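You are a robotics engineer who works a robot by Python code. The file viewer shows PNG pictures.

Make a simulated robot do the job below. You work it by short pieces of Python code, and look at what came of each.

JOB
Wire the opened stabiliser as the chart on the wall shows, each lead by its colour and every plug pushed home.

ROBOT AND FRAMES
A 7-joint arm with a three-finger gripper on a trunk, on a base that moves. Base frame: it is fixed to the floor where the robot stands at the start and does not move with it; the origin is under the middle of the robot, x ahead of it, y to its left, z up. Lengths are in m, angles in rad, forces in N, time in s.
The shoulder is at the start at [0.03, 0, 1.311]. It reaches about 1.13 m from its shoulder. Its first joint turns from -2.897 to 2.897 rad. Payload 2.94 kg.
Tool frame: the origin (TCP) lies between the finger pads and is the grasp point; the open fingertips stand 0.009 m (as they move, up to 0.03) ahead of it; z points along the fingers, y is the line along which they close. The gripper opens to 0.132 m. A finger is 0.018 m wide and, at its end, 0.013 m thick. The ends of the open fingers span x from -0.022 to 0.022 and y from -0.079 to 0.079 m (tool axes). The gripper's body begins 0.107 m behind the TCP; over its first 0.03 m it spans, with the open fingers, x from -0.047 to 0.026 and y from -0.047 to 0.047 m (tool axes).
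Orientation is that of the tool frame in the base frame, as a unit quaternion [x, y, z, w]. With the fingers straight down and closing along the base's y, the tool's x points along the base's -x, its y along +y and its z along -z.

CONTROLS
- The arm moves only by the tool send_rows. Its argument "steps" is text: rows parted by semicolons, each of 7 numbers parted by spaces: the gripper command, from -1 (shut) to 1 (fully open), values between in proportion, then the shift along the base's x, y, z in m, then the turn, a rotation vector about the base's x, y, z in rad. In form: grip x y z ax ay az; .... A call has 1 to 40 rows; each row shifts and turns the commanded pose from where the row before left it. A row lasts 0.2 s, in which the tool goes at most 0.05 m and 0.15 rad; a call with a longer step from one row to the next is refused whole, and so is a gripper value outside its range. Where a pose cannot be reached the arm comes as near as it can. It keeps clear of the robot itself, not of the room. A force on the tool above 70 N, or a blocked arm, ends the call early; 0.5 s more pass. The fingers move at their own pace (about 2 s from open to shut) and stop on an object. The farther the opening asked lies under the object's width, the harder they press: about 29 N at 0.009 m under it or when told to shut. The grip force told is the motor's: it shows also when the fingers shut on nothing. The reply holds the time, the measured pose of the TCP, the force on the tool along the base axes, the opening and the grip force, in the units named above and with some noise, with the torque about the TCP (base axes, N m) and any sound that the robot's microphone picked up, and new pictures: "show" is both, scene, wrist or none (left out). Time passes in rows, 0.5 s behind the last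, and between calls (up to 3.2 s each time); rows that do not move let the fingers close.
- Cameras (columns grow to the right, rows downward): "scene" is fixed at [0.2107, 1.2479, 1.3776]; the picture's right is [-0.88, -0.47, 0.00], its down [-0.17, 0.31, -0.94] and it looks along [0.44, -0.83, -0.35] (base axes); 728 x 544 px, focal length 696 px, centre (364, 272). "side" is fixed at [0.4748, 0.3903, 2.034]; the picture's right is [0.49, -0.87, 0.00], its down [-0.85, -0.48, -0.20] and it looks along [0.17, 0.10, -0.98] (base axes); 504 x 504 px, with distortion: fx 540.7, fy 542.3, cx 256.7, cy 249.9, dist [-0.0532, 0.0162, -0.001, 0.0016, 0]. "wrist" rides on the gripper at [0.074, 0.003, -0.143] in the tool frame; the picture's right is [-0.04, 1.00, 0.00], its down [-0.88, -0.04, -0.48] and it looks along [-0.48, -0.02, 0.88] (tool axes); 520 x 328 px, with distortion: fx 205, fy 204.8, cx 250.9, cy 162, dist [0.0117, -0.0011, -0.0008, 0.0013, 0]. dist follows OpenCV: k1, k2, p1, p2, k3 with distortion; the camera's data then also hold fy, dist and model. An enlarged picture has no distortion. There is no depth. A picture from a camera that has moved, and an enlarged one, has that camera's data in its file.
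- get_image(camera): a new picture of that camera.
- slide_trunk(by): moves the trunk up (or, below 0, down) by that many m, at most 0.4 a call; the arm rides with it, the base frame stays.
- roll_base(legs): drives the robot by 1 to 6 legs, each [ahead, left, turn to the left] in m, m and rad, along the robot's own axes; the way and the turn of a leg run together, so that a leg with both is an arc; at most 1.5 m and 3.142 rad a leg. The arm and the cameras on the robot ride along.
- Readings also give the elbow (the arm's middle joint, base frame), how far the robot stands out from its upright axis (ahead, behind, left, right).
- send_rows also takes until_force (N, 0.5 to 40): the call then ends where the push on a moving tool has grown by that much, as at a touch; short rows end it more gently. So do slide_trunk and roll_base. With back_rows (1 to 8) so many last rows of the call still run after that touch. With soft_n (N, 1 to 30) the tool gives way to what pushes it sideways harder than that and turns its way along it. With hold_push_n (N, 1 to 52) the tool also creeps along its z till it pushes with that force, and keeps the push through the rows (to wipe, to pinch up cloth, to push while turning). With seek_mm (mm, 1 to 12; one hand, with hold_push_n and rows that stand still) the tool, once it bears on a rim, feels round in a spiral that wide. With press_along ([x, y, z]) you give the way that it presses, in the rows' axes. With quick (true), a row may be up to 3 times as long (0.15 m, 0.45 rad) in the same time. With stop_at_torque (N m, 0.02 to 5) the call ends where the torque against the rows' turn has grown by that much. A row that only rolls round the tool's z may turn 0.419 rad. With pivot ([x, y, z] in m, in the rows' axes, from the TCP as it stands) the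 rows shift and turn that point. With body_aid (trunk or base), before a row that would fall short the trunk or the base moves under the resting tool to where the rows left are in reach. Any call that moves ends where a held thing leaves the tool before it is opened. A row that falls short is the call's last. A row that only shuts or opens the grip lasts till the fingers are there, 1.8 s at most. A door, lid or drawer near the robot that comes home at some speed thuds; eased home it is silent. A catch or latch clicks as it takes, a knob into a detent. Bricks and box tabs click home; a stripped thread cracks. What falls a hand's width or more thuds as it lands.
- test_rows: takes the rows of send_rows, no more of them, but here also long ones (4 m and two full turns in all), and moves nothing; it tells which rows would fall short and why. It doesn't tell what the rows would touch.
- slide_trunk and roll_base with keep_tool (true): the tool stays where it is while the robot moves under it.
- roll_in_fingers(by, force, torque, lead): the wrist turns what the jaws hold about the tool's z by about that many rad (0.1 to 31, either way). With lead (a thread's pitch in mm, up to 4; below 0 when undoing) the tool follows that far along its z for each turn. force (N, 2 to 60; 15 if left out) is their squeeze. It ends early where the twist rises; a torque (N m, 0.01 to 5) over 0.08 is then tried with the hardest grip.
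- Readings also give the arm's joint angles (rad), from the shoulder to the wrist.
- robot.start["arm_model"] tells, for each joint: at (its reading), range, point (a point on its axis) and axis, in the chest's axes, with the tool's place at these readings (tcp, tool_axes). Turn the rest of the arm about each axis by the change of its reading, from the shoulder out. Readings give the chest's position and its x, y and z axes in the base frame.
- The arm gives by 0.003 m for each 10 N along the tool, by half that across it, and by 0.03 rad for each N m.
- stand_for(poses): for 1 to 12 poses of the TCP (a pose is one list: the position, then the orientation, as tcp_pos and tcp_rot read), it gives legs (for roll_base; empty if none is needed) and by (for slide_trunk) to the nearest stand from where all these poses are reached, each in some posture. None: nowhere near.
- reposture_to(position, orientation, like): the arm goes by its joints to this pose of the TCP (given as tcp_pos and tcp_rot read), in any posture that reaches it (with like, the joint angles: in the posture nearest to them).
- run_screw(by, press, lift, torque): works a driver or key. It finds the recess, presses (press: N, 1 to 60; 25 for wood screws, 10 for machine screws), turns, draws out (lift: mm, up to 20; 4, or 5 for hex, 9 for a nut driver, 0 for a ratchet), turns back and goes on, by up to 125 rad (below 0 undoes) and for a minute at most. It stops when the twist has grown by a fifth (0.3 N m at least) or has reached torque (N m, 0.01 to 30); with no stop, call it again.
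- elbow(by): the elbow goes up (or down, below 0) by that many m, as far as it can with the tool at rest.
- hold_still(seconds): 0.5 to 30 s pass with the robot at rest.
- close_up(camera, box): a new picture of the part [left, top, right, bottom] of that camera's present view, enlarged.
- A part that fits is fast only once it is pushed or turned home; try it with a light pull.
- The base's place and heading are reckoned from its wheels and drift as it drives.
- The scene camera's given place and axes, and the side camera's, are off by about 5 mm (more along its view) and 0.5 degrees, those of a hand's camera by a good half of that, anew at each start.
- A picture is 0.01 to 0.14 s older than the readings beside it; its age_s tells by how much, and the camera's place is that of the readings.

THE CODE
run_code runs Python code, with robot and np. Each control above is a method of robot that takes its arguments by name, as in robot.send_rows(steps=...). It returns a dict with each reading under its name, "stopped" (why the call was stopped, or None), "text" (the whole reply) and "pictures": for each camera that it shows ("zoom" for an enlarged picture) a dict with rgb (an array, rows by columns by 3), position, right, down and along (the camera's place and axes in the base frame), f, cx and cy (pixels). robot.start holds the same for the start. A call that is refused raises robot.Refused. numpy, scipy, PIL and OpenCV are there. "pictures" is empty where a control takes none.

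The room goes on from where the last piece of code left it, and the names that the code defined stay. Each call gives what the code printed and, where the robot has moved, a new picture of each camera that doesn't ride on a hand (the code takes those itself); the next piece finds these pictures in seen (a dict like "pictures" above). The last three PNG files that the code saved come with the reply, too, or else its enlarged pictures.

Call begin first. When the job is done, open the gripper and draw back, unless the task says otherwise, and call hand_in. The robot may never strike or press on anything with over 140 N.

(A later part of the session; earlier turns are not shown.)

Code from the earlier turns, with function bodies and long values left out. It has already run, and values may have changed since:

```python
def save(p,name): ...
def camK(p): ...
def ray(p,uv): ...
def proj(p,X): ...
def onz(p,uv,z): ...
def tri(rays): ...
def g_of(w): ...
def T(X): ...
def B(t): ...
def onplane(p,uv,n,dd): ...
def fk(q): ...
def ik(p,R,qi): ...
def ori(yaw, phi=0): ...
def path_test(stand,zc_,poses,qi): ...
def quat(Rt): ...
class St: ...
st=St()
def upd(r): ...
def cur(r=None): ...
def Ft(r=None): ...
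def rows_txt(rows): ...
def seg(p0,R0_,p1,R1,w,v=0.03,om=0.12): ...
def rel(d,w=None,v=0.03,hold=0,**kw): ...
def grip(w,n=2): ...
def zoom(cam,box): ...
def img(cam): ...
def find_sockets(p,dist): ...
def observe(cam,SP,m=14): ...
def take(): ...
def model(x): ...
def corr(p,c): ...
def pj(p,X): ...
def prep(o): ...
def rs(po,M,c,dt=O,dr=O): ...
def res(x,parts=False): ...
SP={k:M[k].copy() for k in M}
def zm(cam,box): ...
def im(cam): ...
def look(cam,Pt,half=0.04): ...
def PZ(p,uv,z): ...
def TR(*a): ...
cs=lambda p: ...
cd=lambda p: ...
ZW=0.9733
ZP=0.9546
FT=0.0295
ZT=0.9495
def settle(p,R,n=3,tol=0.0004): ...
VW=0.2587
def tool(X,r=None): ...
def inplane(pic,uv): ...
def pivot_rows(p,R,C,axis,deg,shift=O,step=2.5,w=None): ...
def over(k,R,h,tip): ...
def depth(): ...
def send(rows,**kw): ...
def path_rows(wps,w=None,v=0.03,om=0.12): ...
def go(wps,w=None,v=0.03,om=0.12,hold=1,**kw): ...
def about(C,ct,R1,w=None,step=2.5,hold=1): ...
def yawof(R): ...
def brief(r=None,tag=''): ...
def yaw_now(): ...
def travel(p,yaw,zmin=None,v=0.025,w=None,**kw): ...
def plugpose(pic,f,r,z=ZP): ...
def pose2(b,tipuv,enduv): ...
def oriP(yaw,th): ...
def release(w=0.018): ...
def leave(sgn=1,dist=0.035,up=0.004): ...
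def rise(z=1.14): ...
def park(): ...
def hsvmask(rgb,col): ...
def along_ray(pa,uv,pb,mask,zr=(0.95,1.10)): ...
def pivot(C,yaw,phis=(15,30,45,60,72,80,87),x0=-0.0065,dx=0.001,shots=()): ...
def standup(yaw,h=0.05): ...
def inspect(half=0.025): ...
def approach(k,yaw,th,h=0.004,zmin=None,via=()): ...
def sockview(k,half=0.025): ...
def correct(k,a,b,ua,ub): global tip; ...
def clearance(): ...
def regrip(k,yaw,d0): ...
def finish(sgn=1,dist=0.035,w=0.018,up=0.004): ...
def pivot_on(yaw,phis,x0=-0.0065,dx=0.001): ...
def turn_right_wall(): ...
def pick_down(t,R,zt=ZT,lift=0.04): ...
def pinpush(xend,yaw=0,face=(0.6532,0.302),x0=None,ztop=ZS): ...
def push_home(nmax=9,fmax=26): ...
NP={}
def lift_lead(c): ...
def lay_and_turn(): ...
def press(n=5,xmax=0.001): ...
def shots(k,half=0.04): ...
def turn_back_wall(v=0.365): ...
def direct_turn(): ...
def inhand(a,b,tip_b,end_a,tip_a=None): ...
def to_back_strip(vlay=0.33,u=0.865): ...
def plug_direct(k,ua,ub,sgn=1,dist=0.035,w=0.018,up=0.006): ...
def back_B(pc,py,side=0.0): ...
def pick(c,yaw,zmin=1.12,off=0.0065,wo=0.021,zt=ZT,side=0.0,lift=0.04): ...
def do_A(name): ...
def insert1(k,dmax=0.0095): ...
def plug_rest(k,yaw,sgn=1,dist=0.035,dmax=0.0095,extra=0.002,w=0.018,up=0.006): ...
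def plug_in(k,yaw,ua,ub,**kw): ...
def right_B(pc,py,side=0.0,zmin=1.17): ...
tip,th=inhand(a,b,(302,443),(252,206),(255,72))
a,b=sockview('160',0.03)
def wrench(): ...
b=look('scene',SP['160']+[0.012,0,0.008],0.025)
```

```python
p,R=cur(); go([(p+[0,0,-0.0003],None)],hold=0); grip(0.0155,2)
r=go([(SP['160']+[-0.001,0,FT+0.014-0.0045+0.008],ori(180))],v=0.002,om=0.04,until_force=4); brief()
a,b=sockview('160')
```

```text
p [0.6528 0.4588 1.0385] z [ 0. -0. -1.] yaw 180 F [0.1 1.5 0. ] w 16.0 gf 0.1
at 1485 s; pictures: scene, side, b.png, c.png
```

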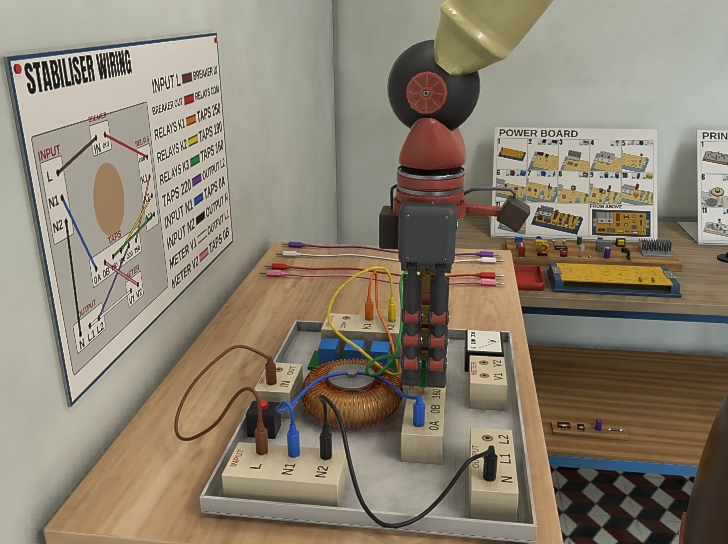

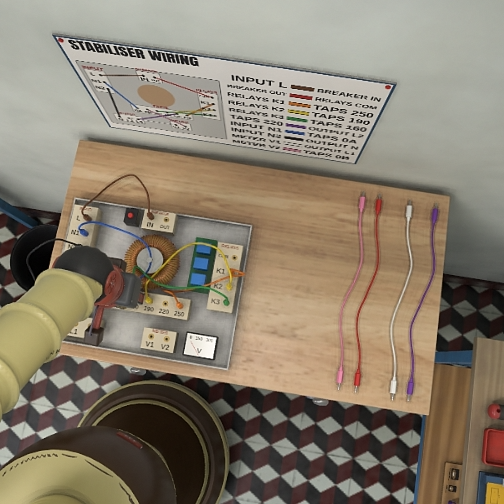

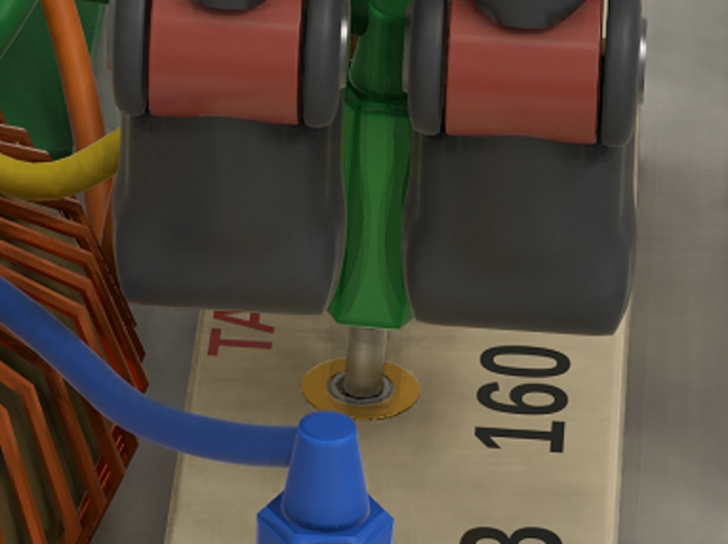

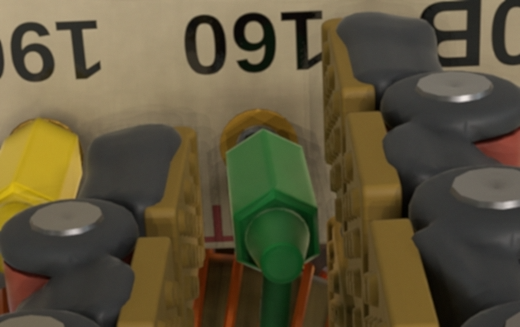

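```python
ok=finish(dist=0.04,up=0.006); shots('160')
if ok: rise(1.16); park(); a=look('side',(0.70,0.40,1.0),0.15); save(a,'a.png')
```

```text
grip p [0.6536 0.4577 1.0378] z [ 0.   -0.01 -1.  ] yaw 180 F [ 0.4 -1.4  0.2] w 7.9 gf 28.5 
   >> ['heard: snap']
  push dz/F 0.7/3 4.9/5 5.0/9 8.5/7 10.4/9 10.5/14 10.6/19 Fxy [-1.5 -3.8] clr 6.3
home True
open p [0.6522 0.4582 1.0277] z [ 0. -0. -1.] yaw 180 F [ 0.6 -0.9 -0.4] w 17.3 gf 0.0 
side p [0.6119 0.4566 1.0299] z [ 0. -0. -1.] yaw 180 F [ 0.1 -0.7  0.4] w 17.4 gf 0.1 
rise p [0.6126 0.458  1.1593] z [ 0.   -0.01 -1.  ] yaw 180 F [ 0.4 -0.   0.9] w 17.4 gf 0.1
at 1505 s; pictures: scene, side, b.png, c.png, a.png
```

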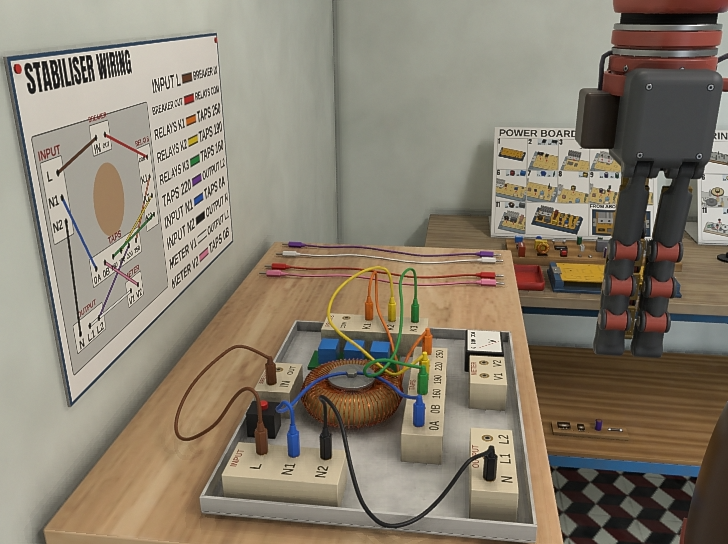

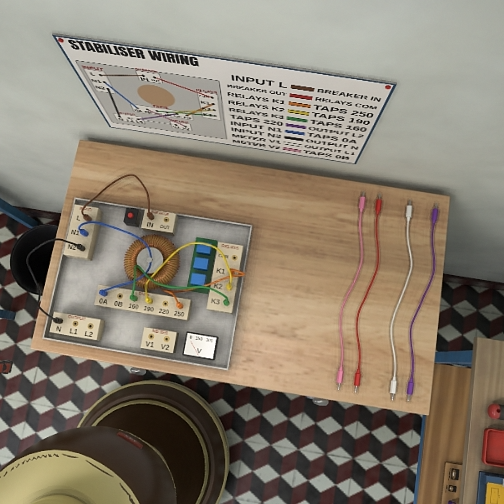

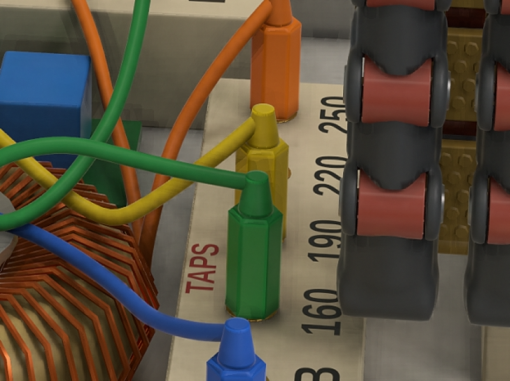

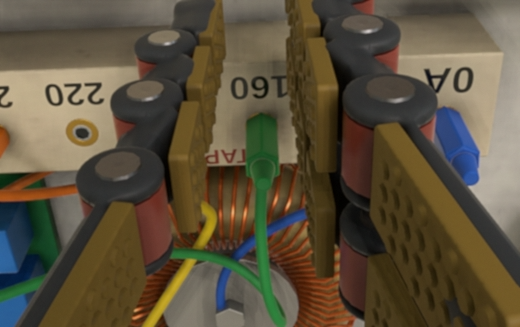

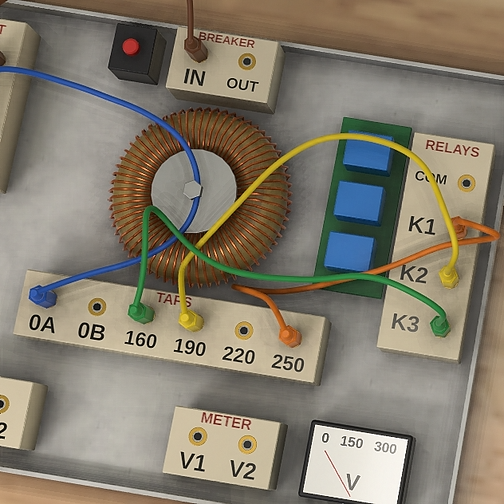

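```python
def pivot_on(yaw,phis,x0=-0.0065,dx=0.001):
    C=st.C; log=[]
    for ph in phis:
        ct=np.array([x0+dx*min(1,ph/60),0,min(st.z0,0.025)-0.0005])
        for k in range(3):
            r=send(about(C,ct,ori(yaw,ph),hold=0))
            if not r['stopped']: break
        log.append('%d:F%.0f w%.1f%s'%(ph,np.linalg.norm(Ft()),r['grip_width']*1000,' S' if r['stopped'] else ''))
        if np.linalg.norm(Ft())>22: print(log); return False
    print('  pivot',' | '.join(log)); return True
def press(n=5,xmax=0.0005):
    log=[]
    for i in range(n):
        r=rel([0,0,-0.002],v=0.001,hold=1); log.append('x%.1f F%.0f'%(tool(st.C)[0]*1000,Ft()[2]))
        if Ft()[2]>7 or tool(st.C)[0]>xmax: break
    print('  press',' | '.join(log),'w',r['grip_width'])
def turn_right_wall():
    ok=pivot((0.615,VW),0,phis=(20,40,60,74,84))
    if ok: press(); standup(0)
    return ok
pc,py=NP['red']; ok=pick(pc,py,zmin=1.17,wo=0.019)
if ok: lift_lead(pc); ok=lay_and_turn()
a,b=inspect()
```

```text
table p [0.5625 0.0071 0.9792] z [-0.  0. -1.] yaw 181 F [0.7 0.3 0. ] w 18.5 gf 0.2 STOP:stopped in row 8: the force on the tool changed by as much a
grip 0.0115
every row is in reach
 p [0.6201 0.0078 1.3581] z [ 0.  0. -1.] yaw 180 F [ 0.1 -0.  -0.3] w 11.5 gf 16.8 
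wall [-5.7 -0.1 24.3] p [0.6208 0.2586 1.0031] z [-0. -0. -1.] yaw 0 F [ 0.1 -0.4  0.6] w 11.5 gf 17.9 STOP:stopped in row 10: the force on the tool changed by as much 
  pivot 20:F1 w11.5 | 40:F1 w11.3 | 60:F1 w10.0 | 74:F0 w10.0 | 84:F2 w10.0
  press x-3.9 F2 | x-2.0 F4 | x-0.2 F3 | x0.2 F6 | x1.5 F9 w 0.0105
up p [0.6166 0.2589 1.0511] z [-0.  0. -1.] yaw 0 F [-0.5 -0.6 -0.1] w 10.5 gf 28.9
at 1570 s; pictures: scene, side, b.png, c.png
```

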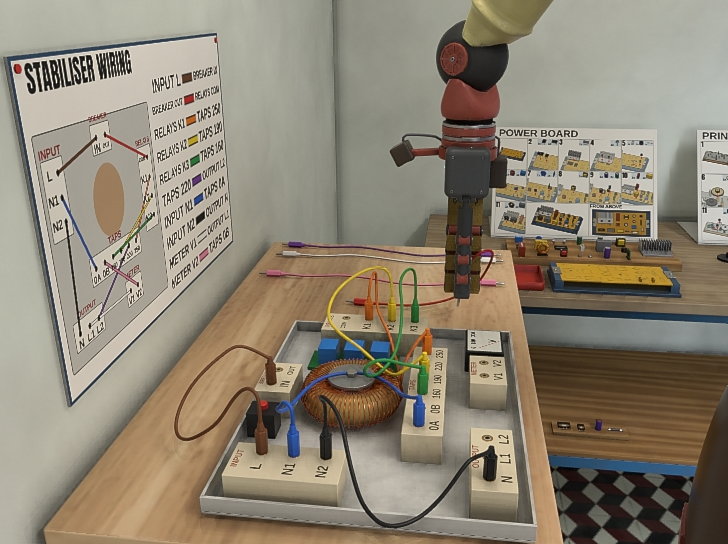

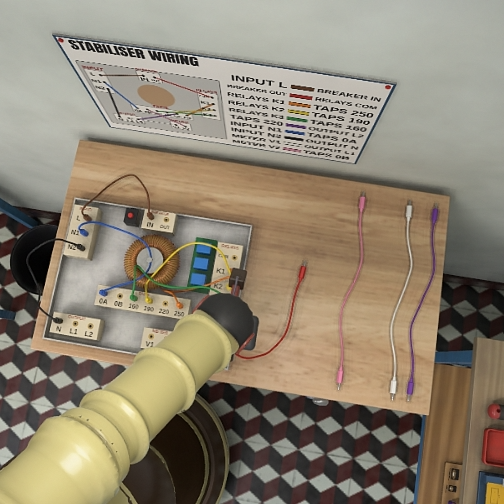

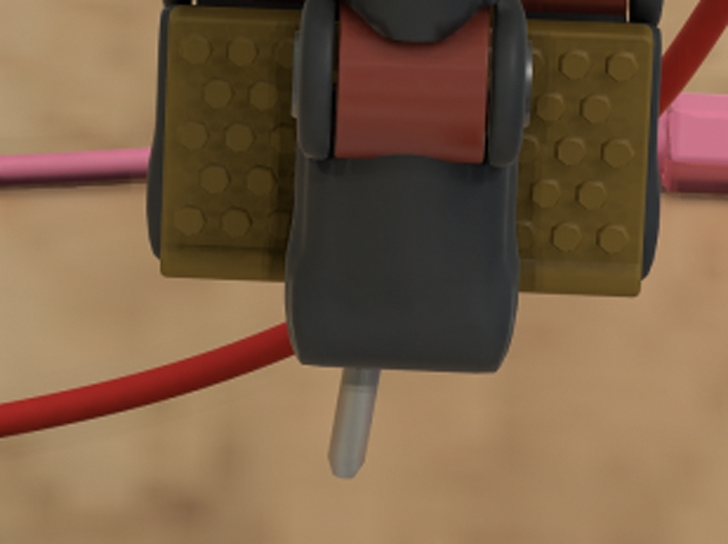

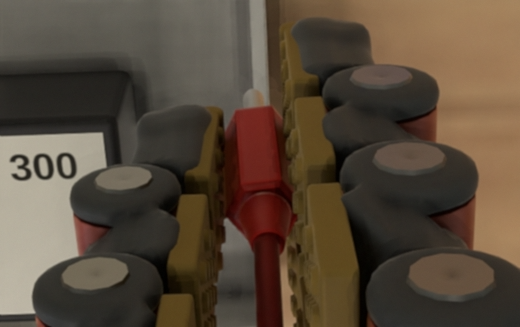

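```python
tip,th=inhand(a,b,(345,478),(267,238),(251,93)); tip[0]+=0.0015
approach('COM',90,th,via=[((0.65,0.19,1.10),50),((0.78,0.20,1.11),90),((0.775,0.25,1.075),90)]); a,b=sockview('COM')
```

```text
tip [ 1.5 -1.5 45.2] end [-2.3  0.8 -0.6] theta 4.7 psi -2.9
over p [0.7655 0.281  1.0412] z [-0.   -0.08 -1.  ] yaw 90 F [-0.2 -0.7  0.1] w 10.5 gf 29.2 
tip err [ 1.4 -0.8  4.7]
at 1588 s; pictures: scene, side, b.png, c.png
```

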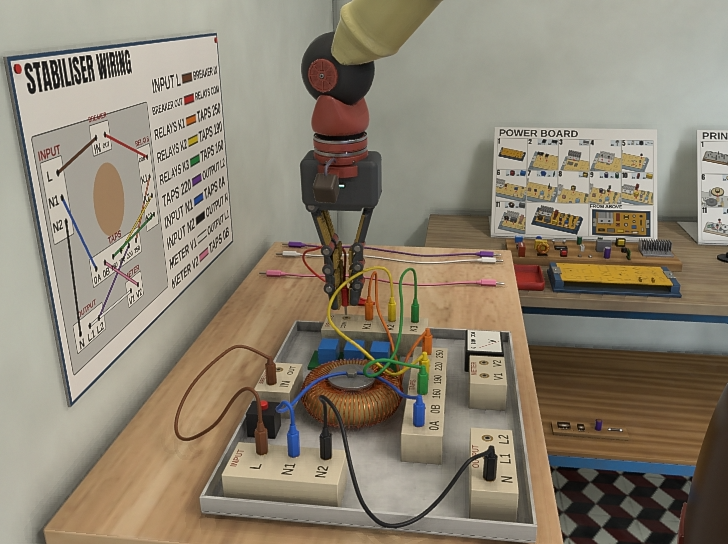

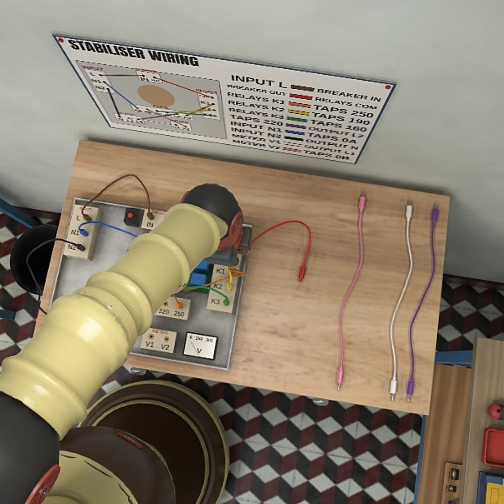

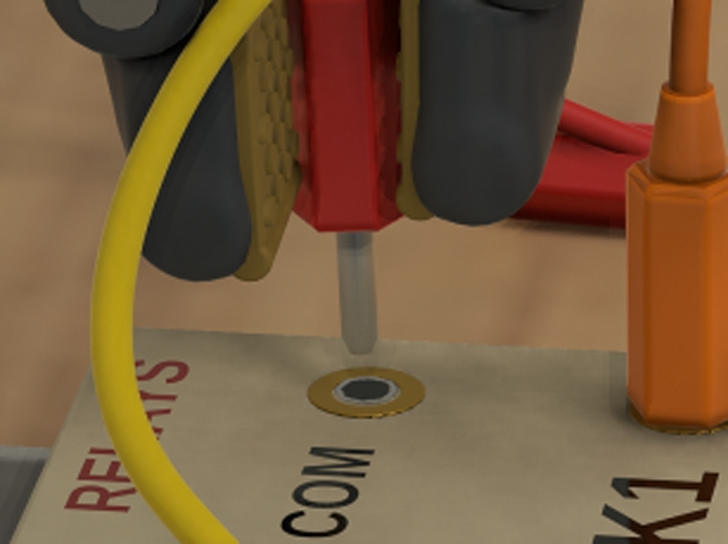

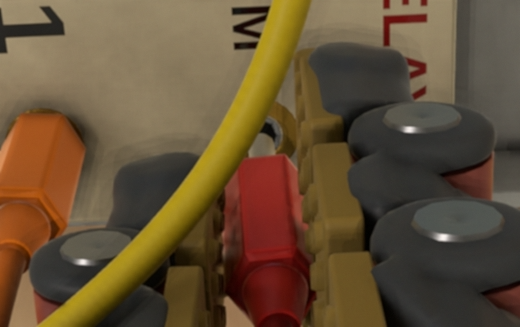

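```python
ok=plug_in('COM',90,(263,139),(360,351),dist=0.032)
if ok: r=rel([0.055,0,0.003],v=0.003,until_force=2.5); brief()
b=look('scene',SP['COM']+[0.01,0.02,0.035],0.06); save(b,'b.png')
```

```text
tip-sock [0.3 2.1 4.9] [0.0002 0.0002] tool [ 5.9 -2.6 44.7]
now [-0.5 -0.3  3.5]
  ins d/F 0.2/0 0.6/3 0.8/8 6.5/4 8.3/7 10.0/11 clr 4.6 [0.1 1.4] [-4.   5.7 10.8]
regrip p [0.7647 0.2802 1.0331] z [ 0.  0. -1.] yaw 90 F [ 0.2  0.2 -0.7] w 15.9 gf 0.0 
grip 0.0091
   >> ['heard: snap']
  push dz/F 0.0/6 3.3/12 6.5/11 6.5/15 6.5/19 6.7/23 Fxy [-10.2   3.2] clr 6.7
home True
open p [0.764  0.2811 1.0299] z [-0.01  0.   -1.  ] yaw 90 F [ 0.5  0.4 -0.2] w 17.6 gf 0.0 
side p [0.764  0.3106 1.034 ] z [-0.  0. -1.] yaw 90 F [0.6 0.1 0.2] w 17.6 gf 0.1 
 p [0.8193 0.3117 1.037 ] z [-0.  0. -1.] yaw 90 F [ 0.5  0.1 -0.6] w 17.6 gf 0.0
at 1616 s; pictures: scene, side, b.png
```

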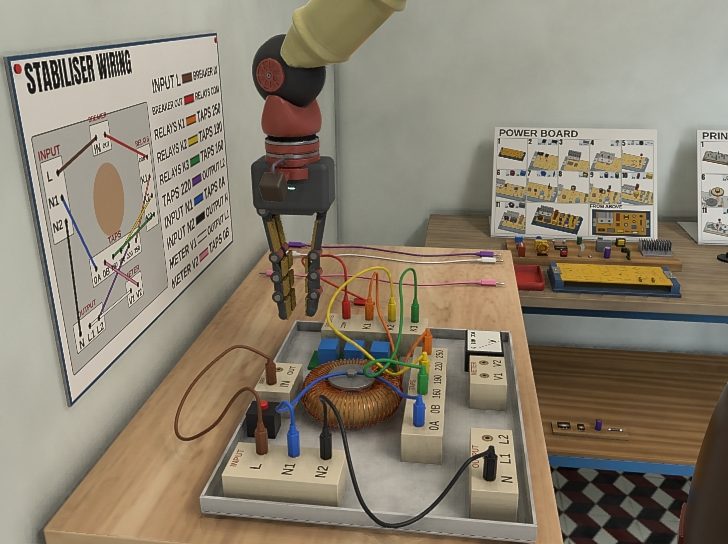

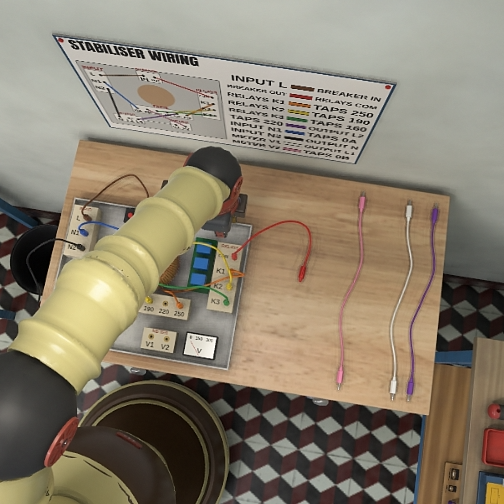

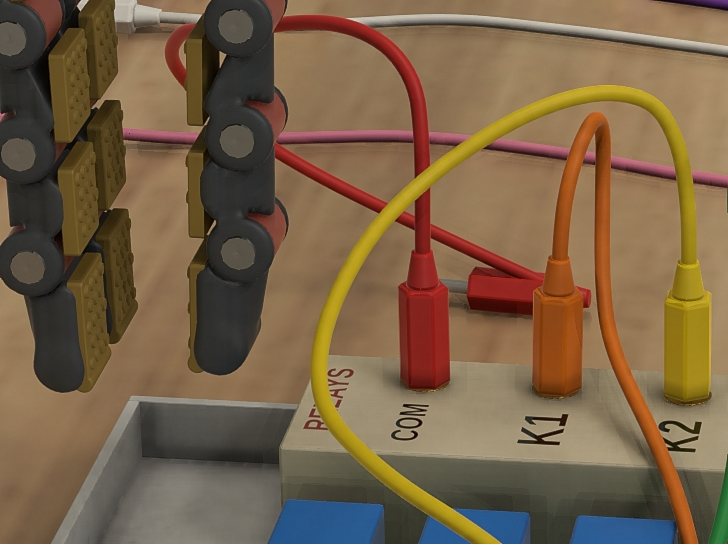

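```python
rise(1.16); park(); a=look('side',(0.77,0.145,ZP),0.05); save(a,'a.png'); b=look('scene',(0.78,0.145,0.97),0.04); save(b,'b.png')
```

```text
rise p [0.8195 0.3127 1.1592] z [-0.  0. -1.] yaw 90 F [-0.3  0.1 -0.2] w 17.6 gf 0.0
at 1624 s; pictures: scene, side, a.png, b.png
```

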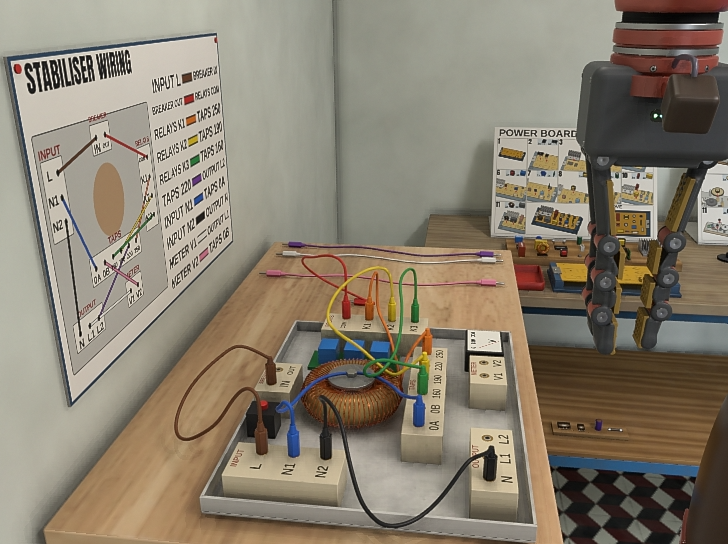

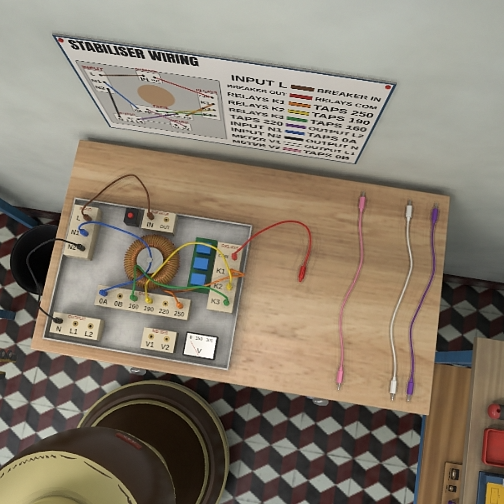

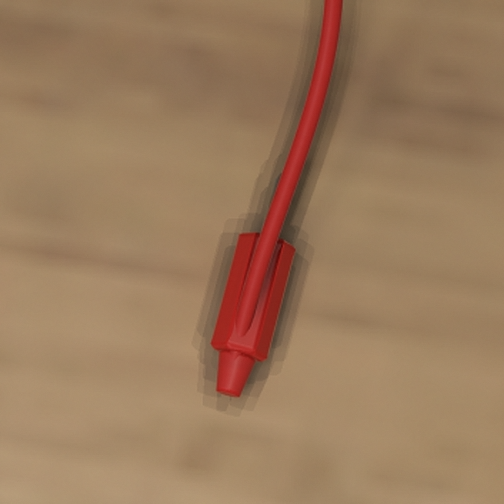

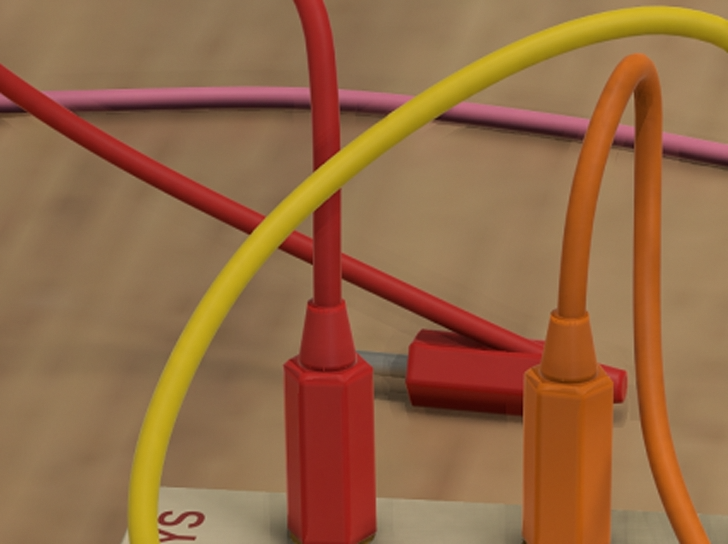

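```python
pc,py=plugpose(a,(268,239),(238,354)); py=py-360 if py>300 else py
ok=right_B(pc,py); a,b=inspect(0.03)
```

```text
plug len 23.9 [0.7612 0.1435 0.9546] yaw 353.7
table p [0.7671 0.1432 0.9797] z [-0.  0. -1.] yaw 353 F [0.6 0.4 0. ] w 18.6 gf 0.1 STOP:stopped in row 8: the force on the tool changed by as much a
grip 0.0117
wall [-7.2 -0.9 24.9] p [0.622  0.258  1.0037] z [ 0.01 -0.   -1.  ] yaw 0 F [-0.2 -0.   1.9] w 11.7 gf 17.6 STOP:stopped in row 10: the force on the tool changed by as much 
  pivot 20:F4 w11.7 | 40:F4 w11.7 | 60:F2 w11.7 | 74:F3 w11.7 | 84:F1 w11.2
  press x-3.8 F2 | x-0.8 F-0 | x-0.3 F1 | x1.8 F2 w 0.0099
up p [0.615  0.2592 1.0506] z [ 0. -0. -1.] yaw 0 F [ 0.4 -0.6  0. ] w 9.9 gf 29.0
at 1678 s; pictures: scene, side, b.png, c.png
```

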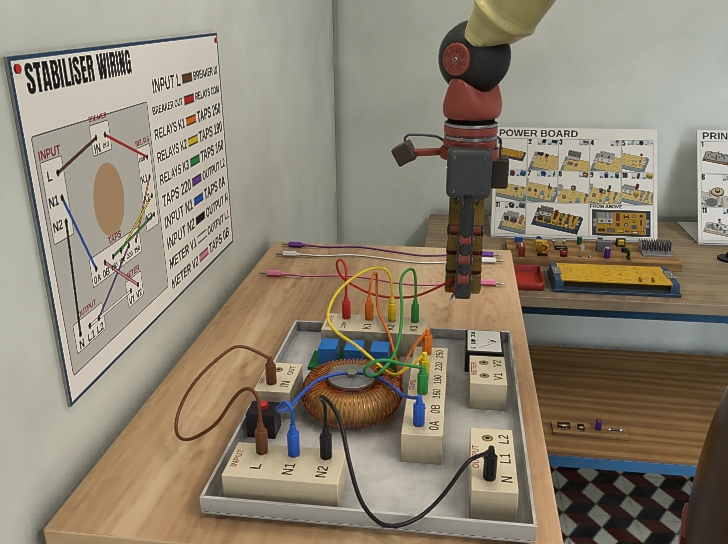

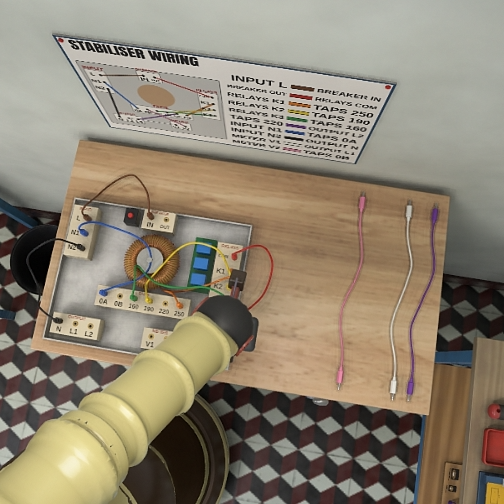

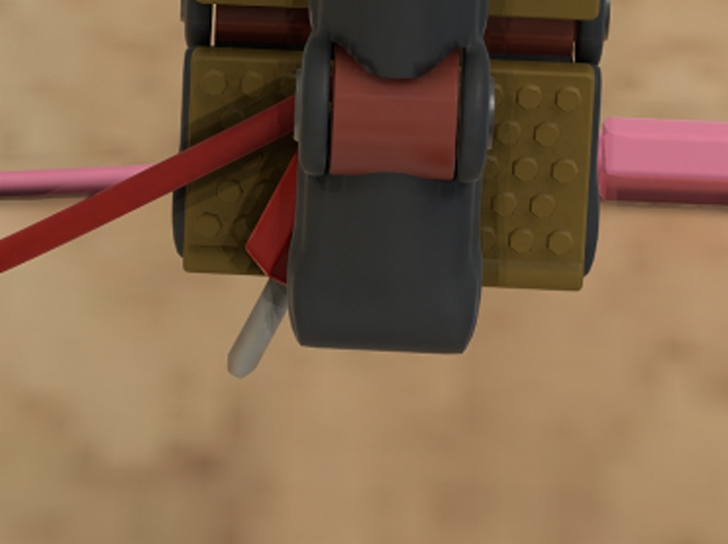

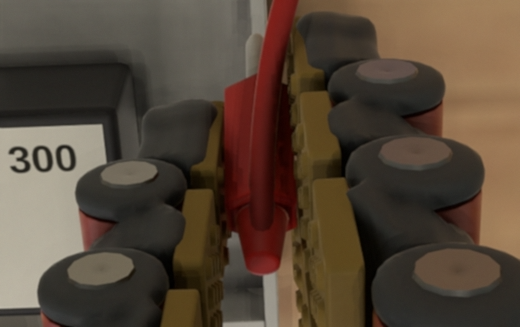

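```python
tip,th=inhand(a,b,(236,377),(263,262),(254,36))
for p_,y_ in [((0.66,0.17,1.10),47),((0.80,0.15,1.13),107),((0.88,0.26,1.13),165),((0.865,0.36,1.08),180)]:
    r=travel(p_,y_,v=0.015,until_force=4)
    if r['stopped']: brief(tag='VIA'); break
pinpush(0.0055,yaw=180,face=(0.8393,0.375),ztop=ZW); rel([0,0,0.03]); a,b=inspect()
```

```text
tip [13.8 -0.3 38.3] end [-3.9  0.3 -4.1] theta 22.7 psi -0.7
push p [0.8482 0.3743 1.0062] z [ 0.  0. -1.] yaw 180 F [2.8 0.4 0.4] w 9.9 gf 5.1 
push p [0.844  0.3749 1.008 ] z [ 0.  0. -1.] yaw 180 F [ 2.7 -0.7  1.1] w 9.9 gf 5.1
at 1714 s; pictures: scene, side, b.png, c.png
```

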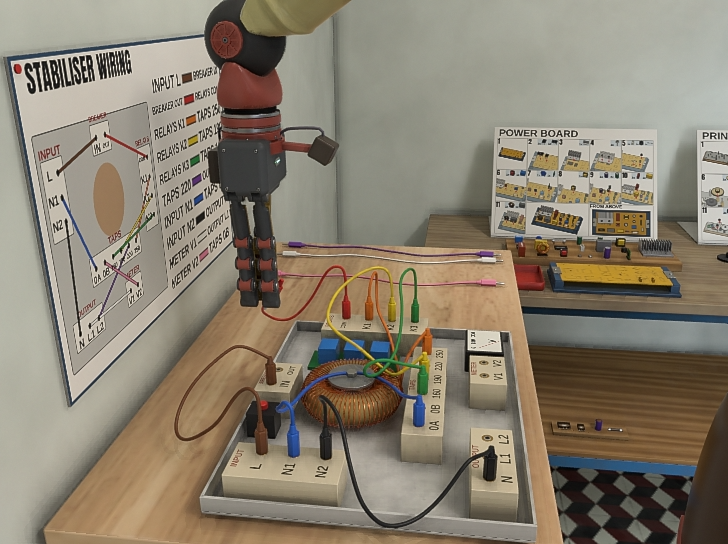

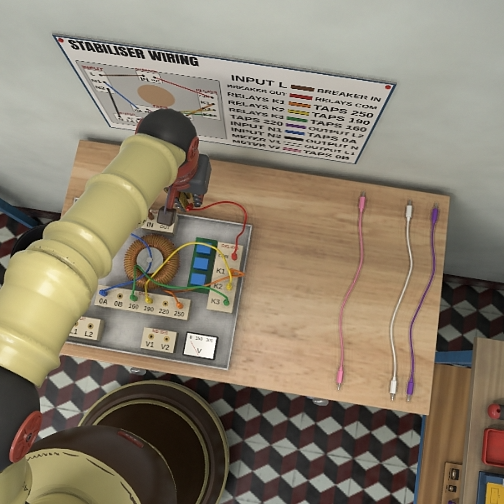

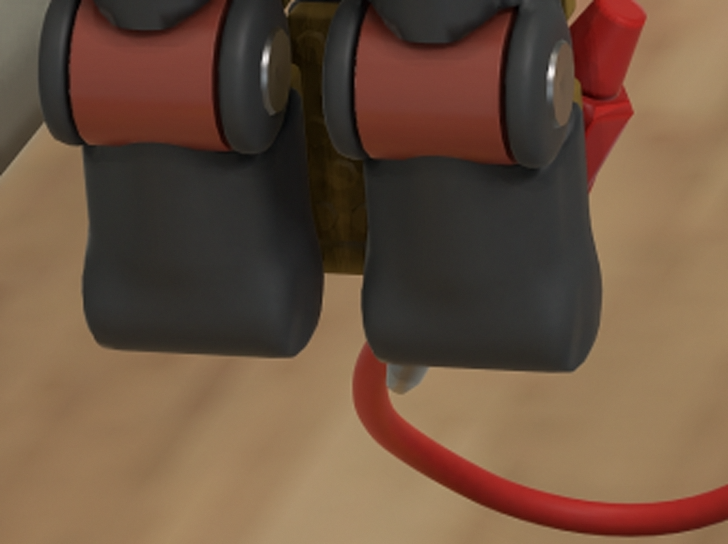

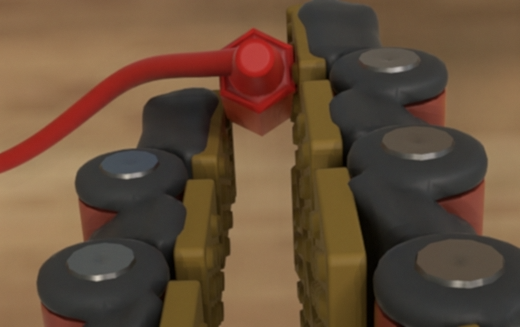

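```python
import inspect as _insp
brief()
```

```text
p [0.8472 0.3743 1.0764] z [-0. -0. -1.] yaw 180 F [ 0.   0.  -0.1] w 9.9 gf 29.7 
at 1714 s; pictures: none, as the robot has not moved
```

```python
a,b=inspect(0.04)
save(look('side',cur()[0]+np.array([0,0,-0.05]),0.15),'a.png')
```

```text
at 1714 s; pictures: b.png, c.png, a.png
```

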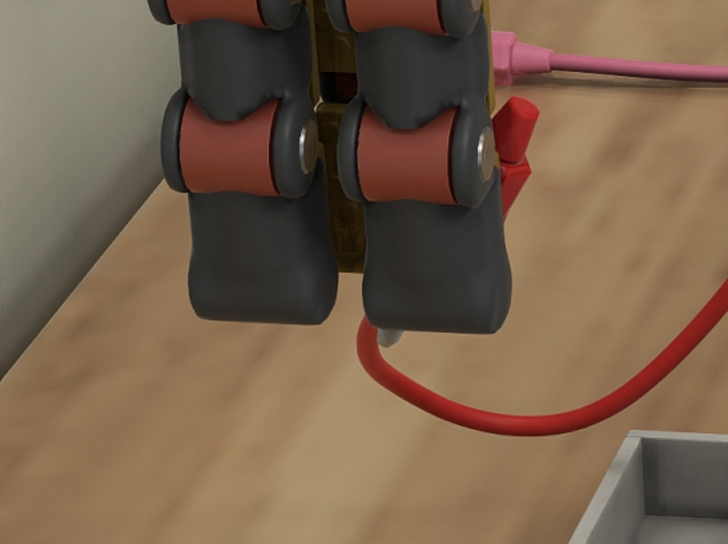

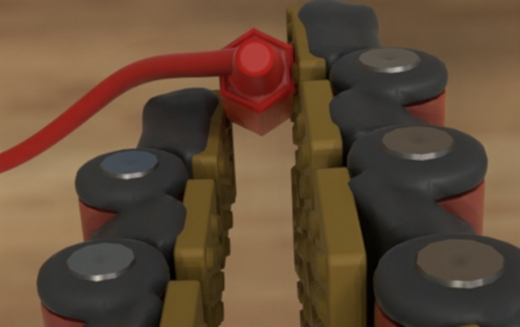

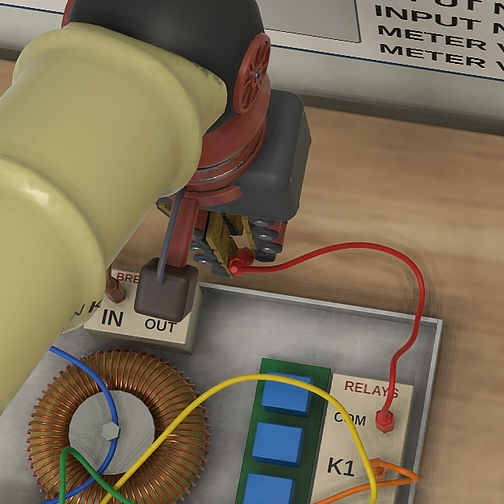

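```python
wps=[((0.86,0.39,1.075),ori(225)),((0.872,0.42,1.07),ori(270)),((0.872,0.43,0.98),ori(270))]
print(robot.test_rows(steps=rows_txt(path_rows(wps)[0]))['text'])
r=travel((0.872,0.425,1.06),270,v=0.01,until_force=4); brief()
a,b=inspect(0.05)
save(look('side',cur()[0]+np.array([0,0,-0.05]),0.15),'a.png')
```

```text
every row is in reach
 p [0.8736 0.425  1.0613] z [-0.01  0.01 -1.  ] yaw 270 F [-0.6  0.4 -0.1] w 9.9 gf 28.4
at 1717 s; pictures: scene, side, b.png, c.png, a.png
```

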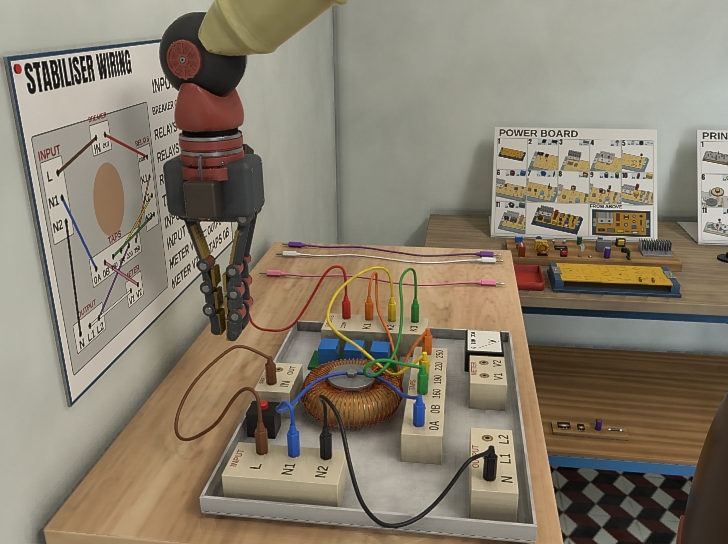

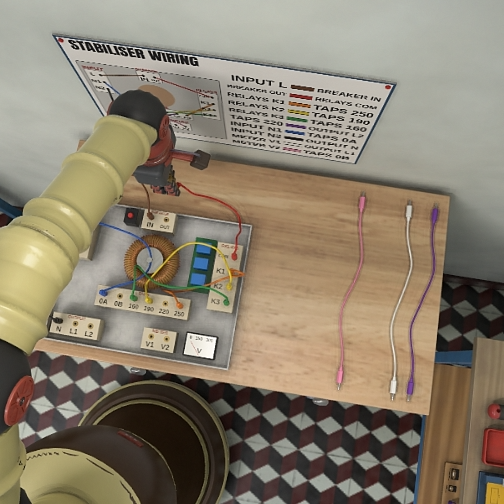

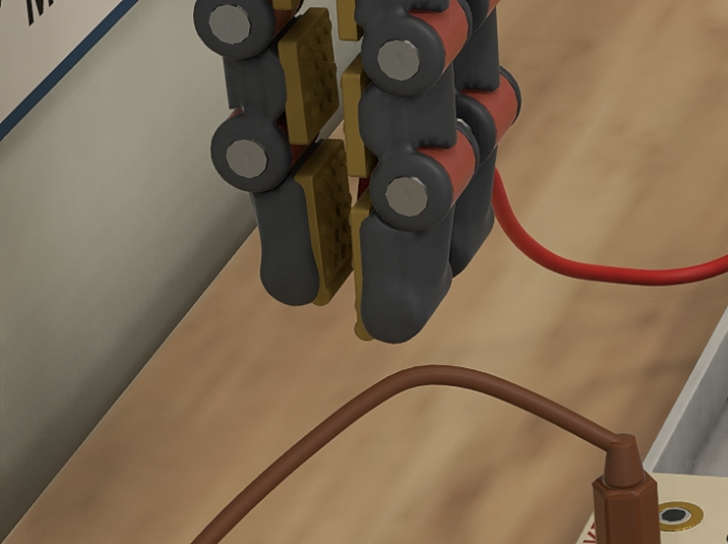

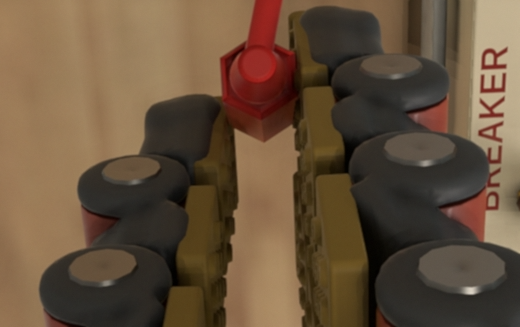

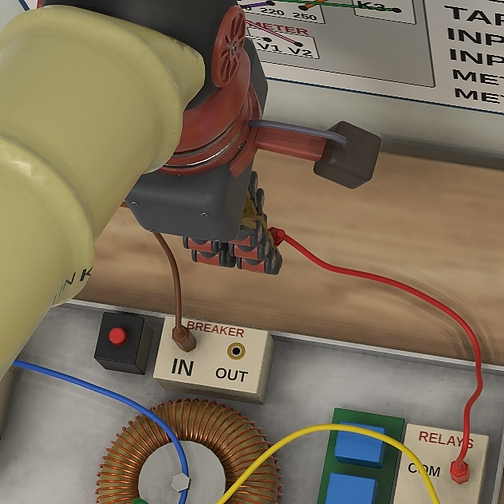

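```python
st.heard=[]
R=ori(270)
r=go([((0.876,0.41,1.04),R),((0.876,0.41,ZT+0.036+0.008),R)],v=0.008,until_force=4); brief()
if not r['stopped']:
    r=rel([0,0,-0.012],v=0.001,until_force=2); brief(tag='touch'); print('h',cur()[0][2]-ZT)
a,b=inspect(0.04)
```

```text
p [0.8777 0.4101 0.9938] z [-0.01  0.01 -1.  ] yaw 270 F [ 0.9  0.7 -0.4] w 9.9 gf 28.7 
touch p [0.8789 0.4106 0.9867] z [-0.01  0.   -1.  ] yaw 270 F [0.7 0.6 0. ] w 9.9 gf 28.8 STOP:stopped in row 10: the force on the tool changed by as much 
h 0.03720000000000001
at 1724 s; pictures: scene, side, b.png, c.png
```

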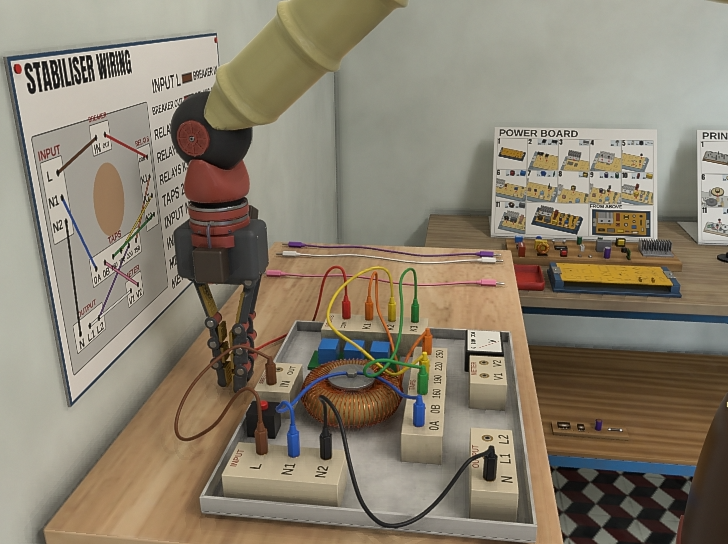

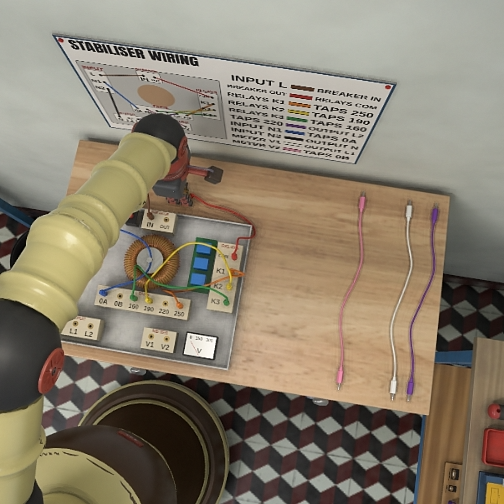

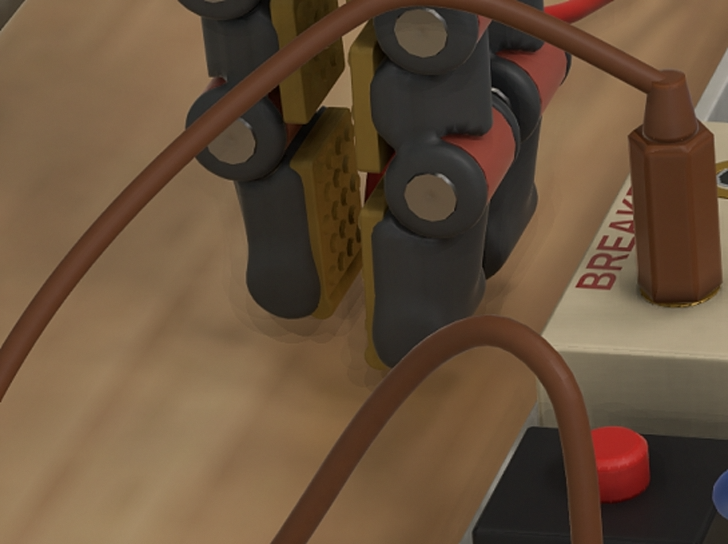

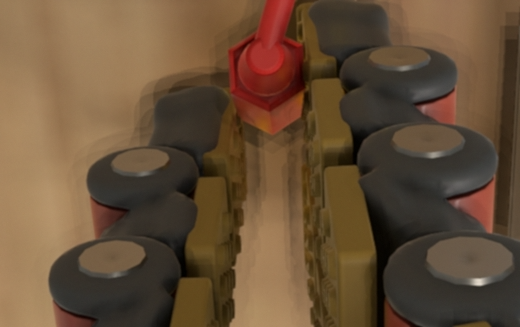

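```python
grip(0.0085,2)
r=rel([0,-0.002,-0.006],v=0.001,until_force=5); brief()
grip(0.015,3); upd(robot.hold_still(seconds=1)); brief(); print(st.heard)
p,R=cur()
save(look('wrist',p+R@[0.015,0,0.025],0.04),'c.png')
save(look('side',p+R@[0.015,0,0.025],0.06),'a.png')
```

```text
p [0.8769 0.4074 0.9809] z [-0.  0. -1.] yaw 270 F [-0.6  0.1 -0.4] w 8.1 gf 0.1 
 p [0.8774 0.4075 0.9803] z [-0.  0. -1.] yaw 270 F [0.  0.  0.1] w 15.3 gf 0.1 
[]
at 1729 s; pictures: scene, side, c.png, a.png
```

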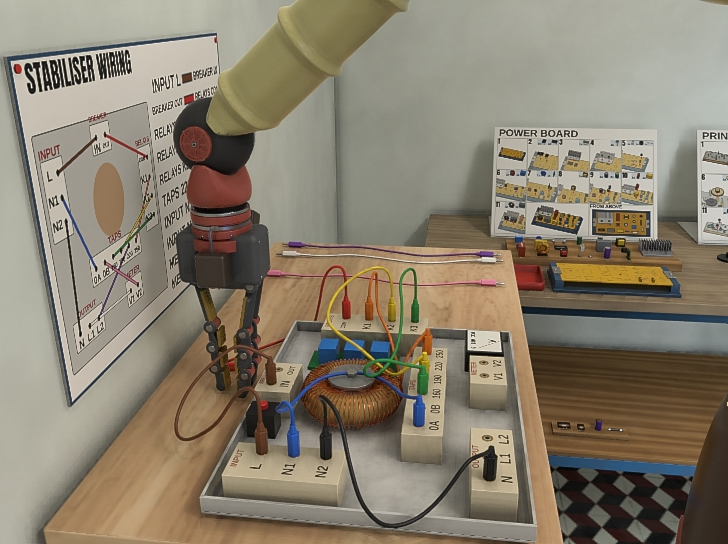

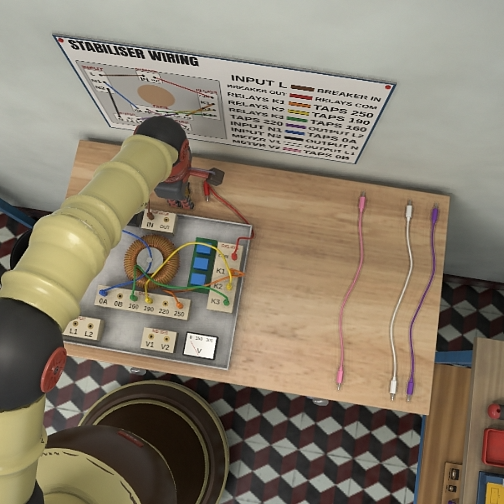

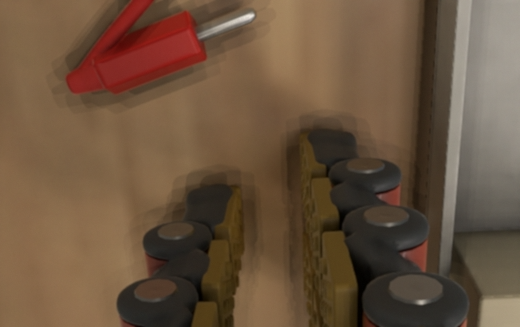

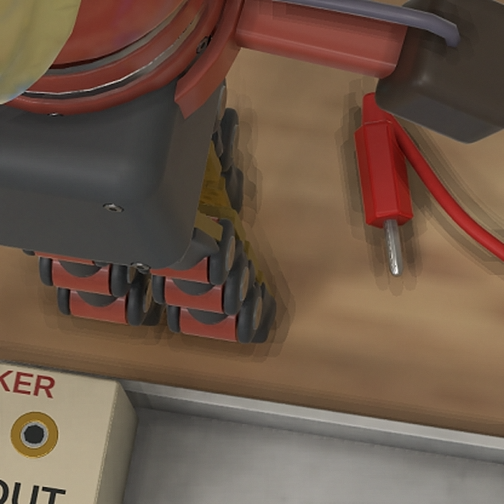

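```python
rel([0,0,0.06],v=0.01,hold=1)
travel((0.875,0.375,1.06),200,v=0.015); brief()
p,R=cur()
a=look('wrist',np.array([0.885,0.345,ZP]),0.06); save(a,'c.png')
b=look('side',np.array([0.87,0.33,ZP]),0.09); save(b,'a.png')
```

```text
p [0.8751 0.3746 1.0606] z [-0. -0. -1.] yaw 200 F [ 0.3  1.  -0.4] w 15.3 gf 0.0
at 1733 s; pictures: scene, side, c.png, a.png
```

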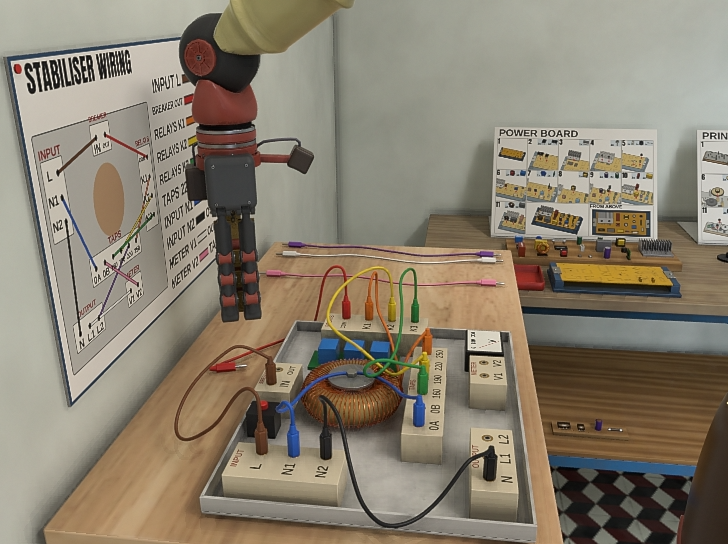

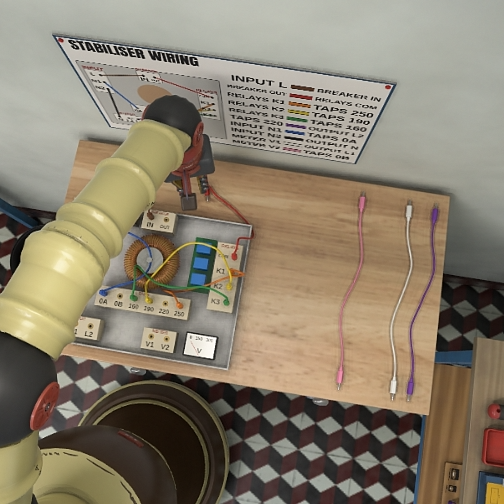

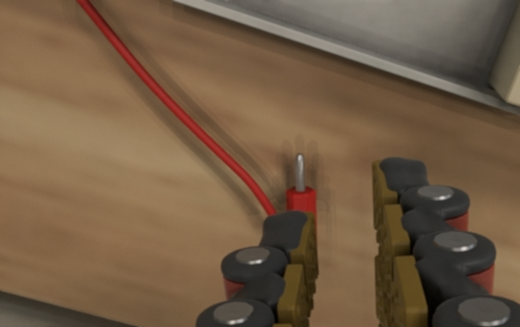

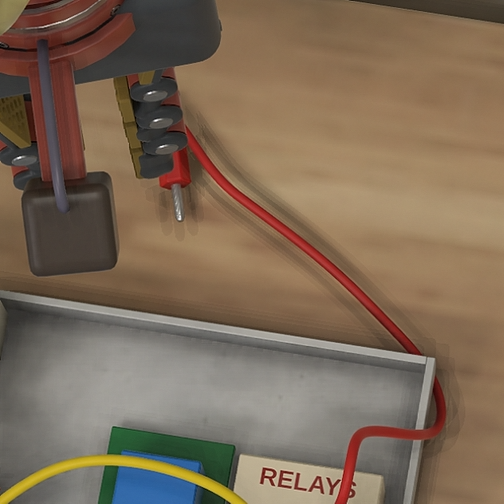

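```python
c1=PZ(b,(240,199),ZT+0.002); c2=PZ(b,(330,265),ZT+0.002); cm=PZ(b,(285,229),ZT+0.002)
d=c1-c2; cy_=np.degrees(np.arctan2(d[1],d[0]))%360; print(c1,c2,cm,cy_, 'tip',PZ(b,(181,219),ZP))
print('wrist est',PZ(a,(200,131),ZT+0.002),PZ(a,(150,82),ZT+0.002))
travel(np.array([cm[0],cm[1],1.03]),cy_,zmin=1.06,v=0.015,w=0.014); brief()
p,R=cur()
a=look('wrist',cm,0.05); save(a,'c.png')
save(look('side',cm,0.09),'a.png')
```

```text
[0.8897 0.3382 0.9515] [0.8705 0.3021 0.9515] [0.8812 0.3203 0.9515] 61.99450488667354 tip [0.8781 0.3575 0.9546]
wrist est [0.8808 0.3213 0.9515] [0.8691 0.3011 0.9515]
 p [0.8826 0.3204 1.0297] z [-0.  0. -1.] yaw 62 F [-0.2  0.3  0.5] w 14.2 gf 0.1
at 1739 s; pictures: scene, side, c.png, a.png
```

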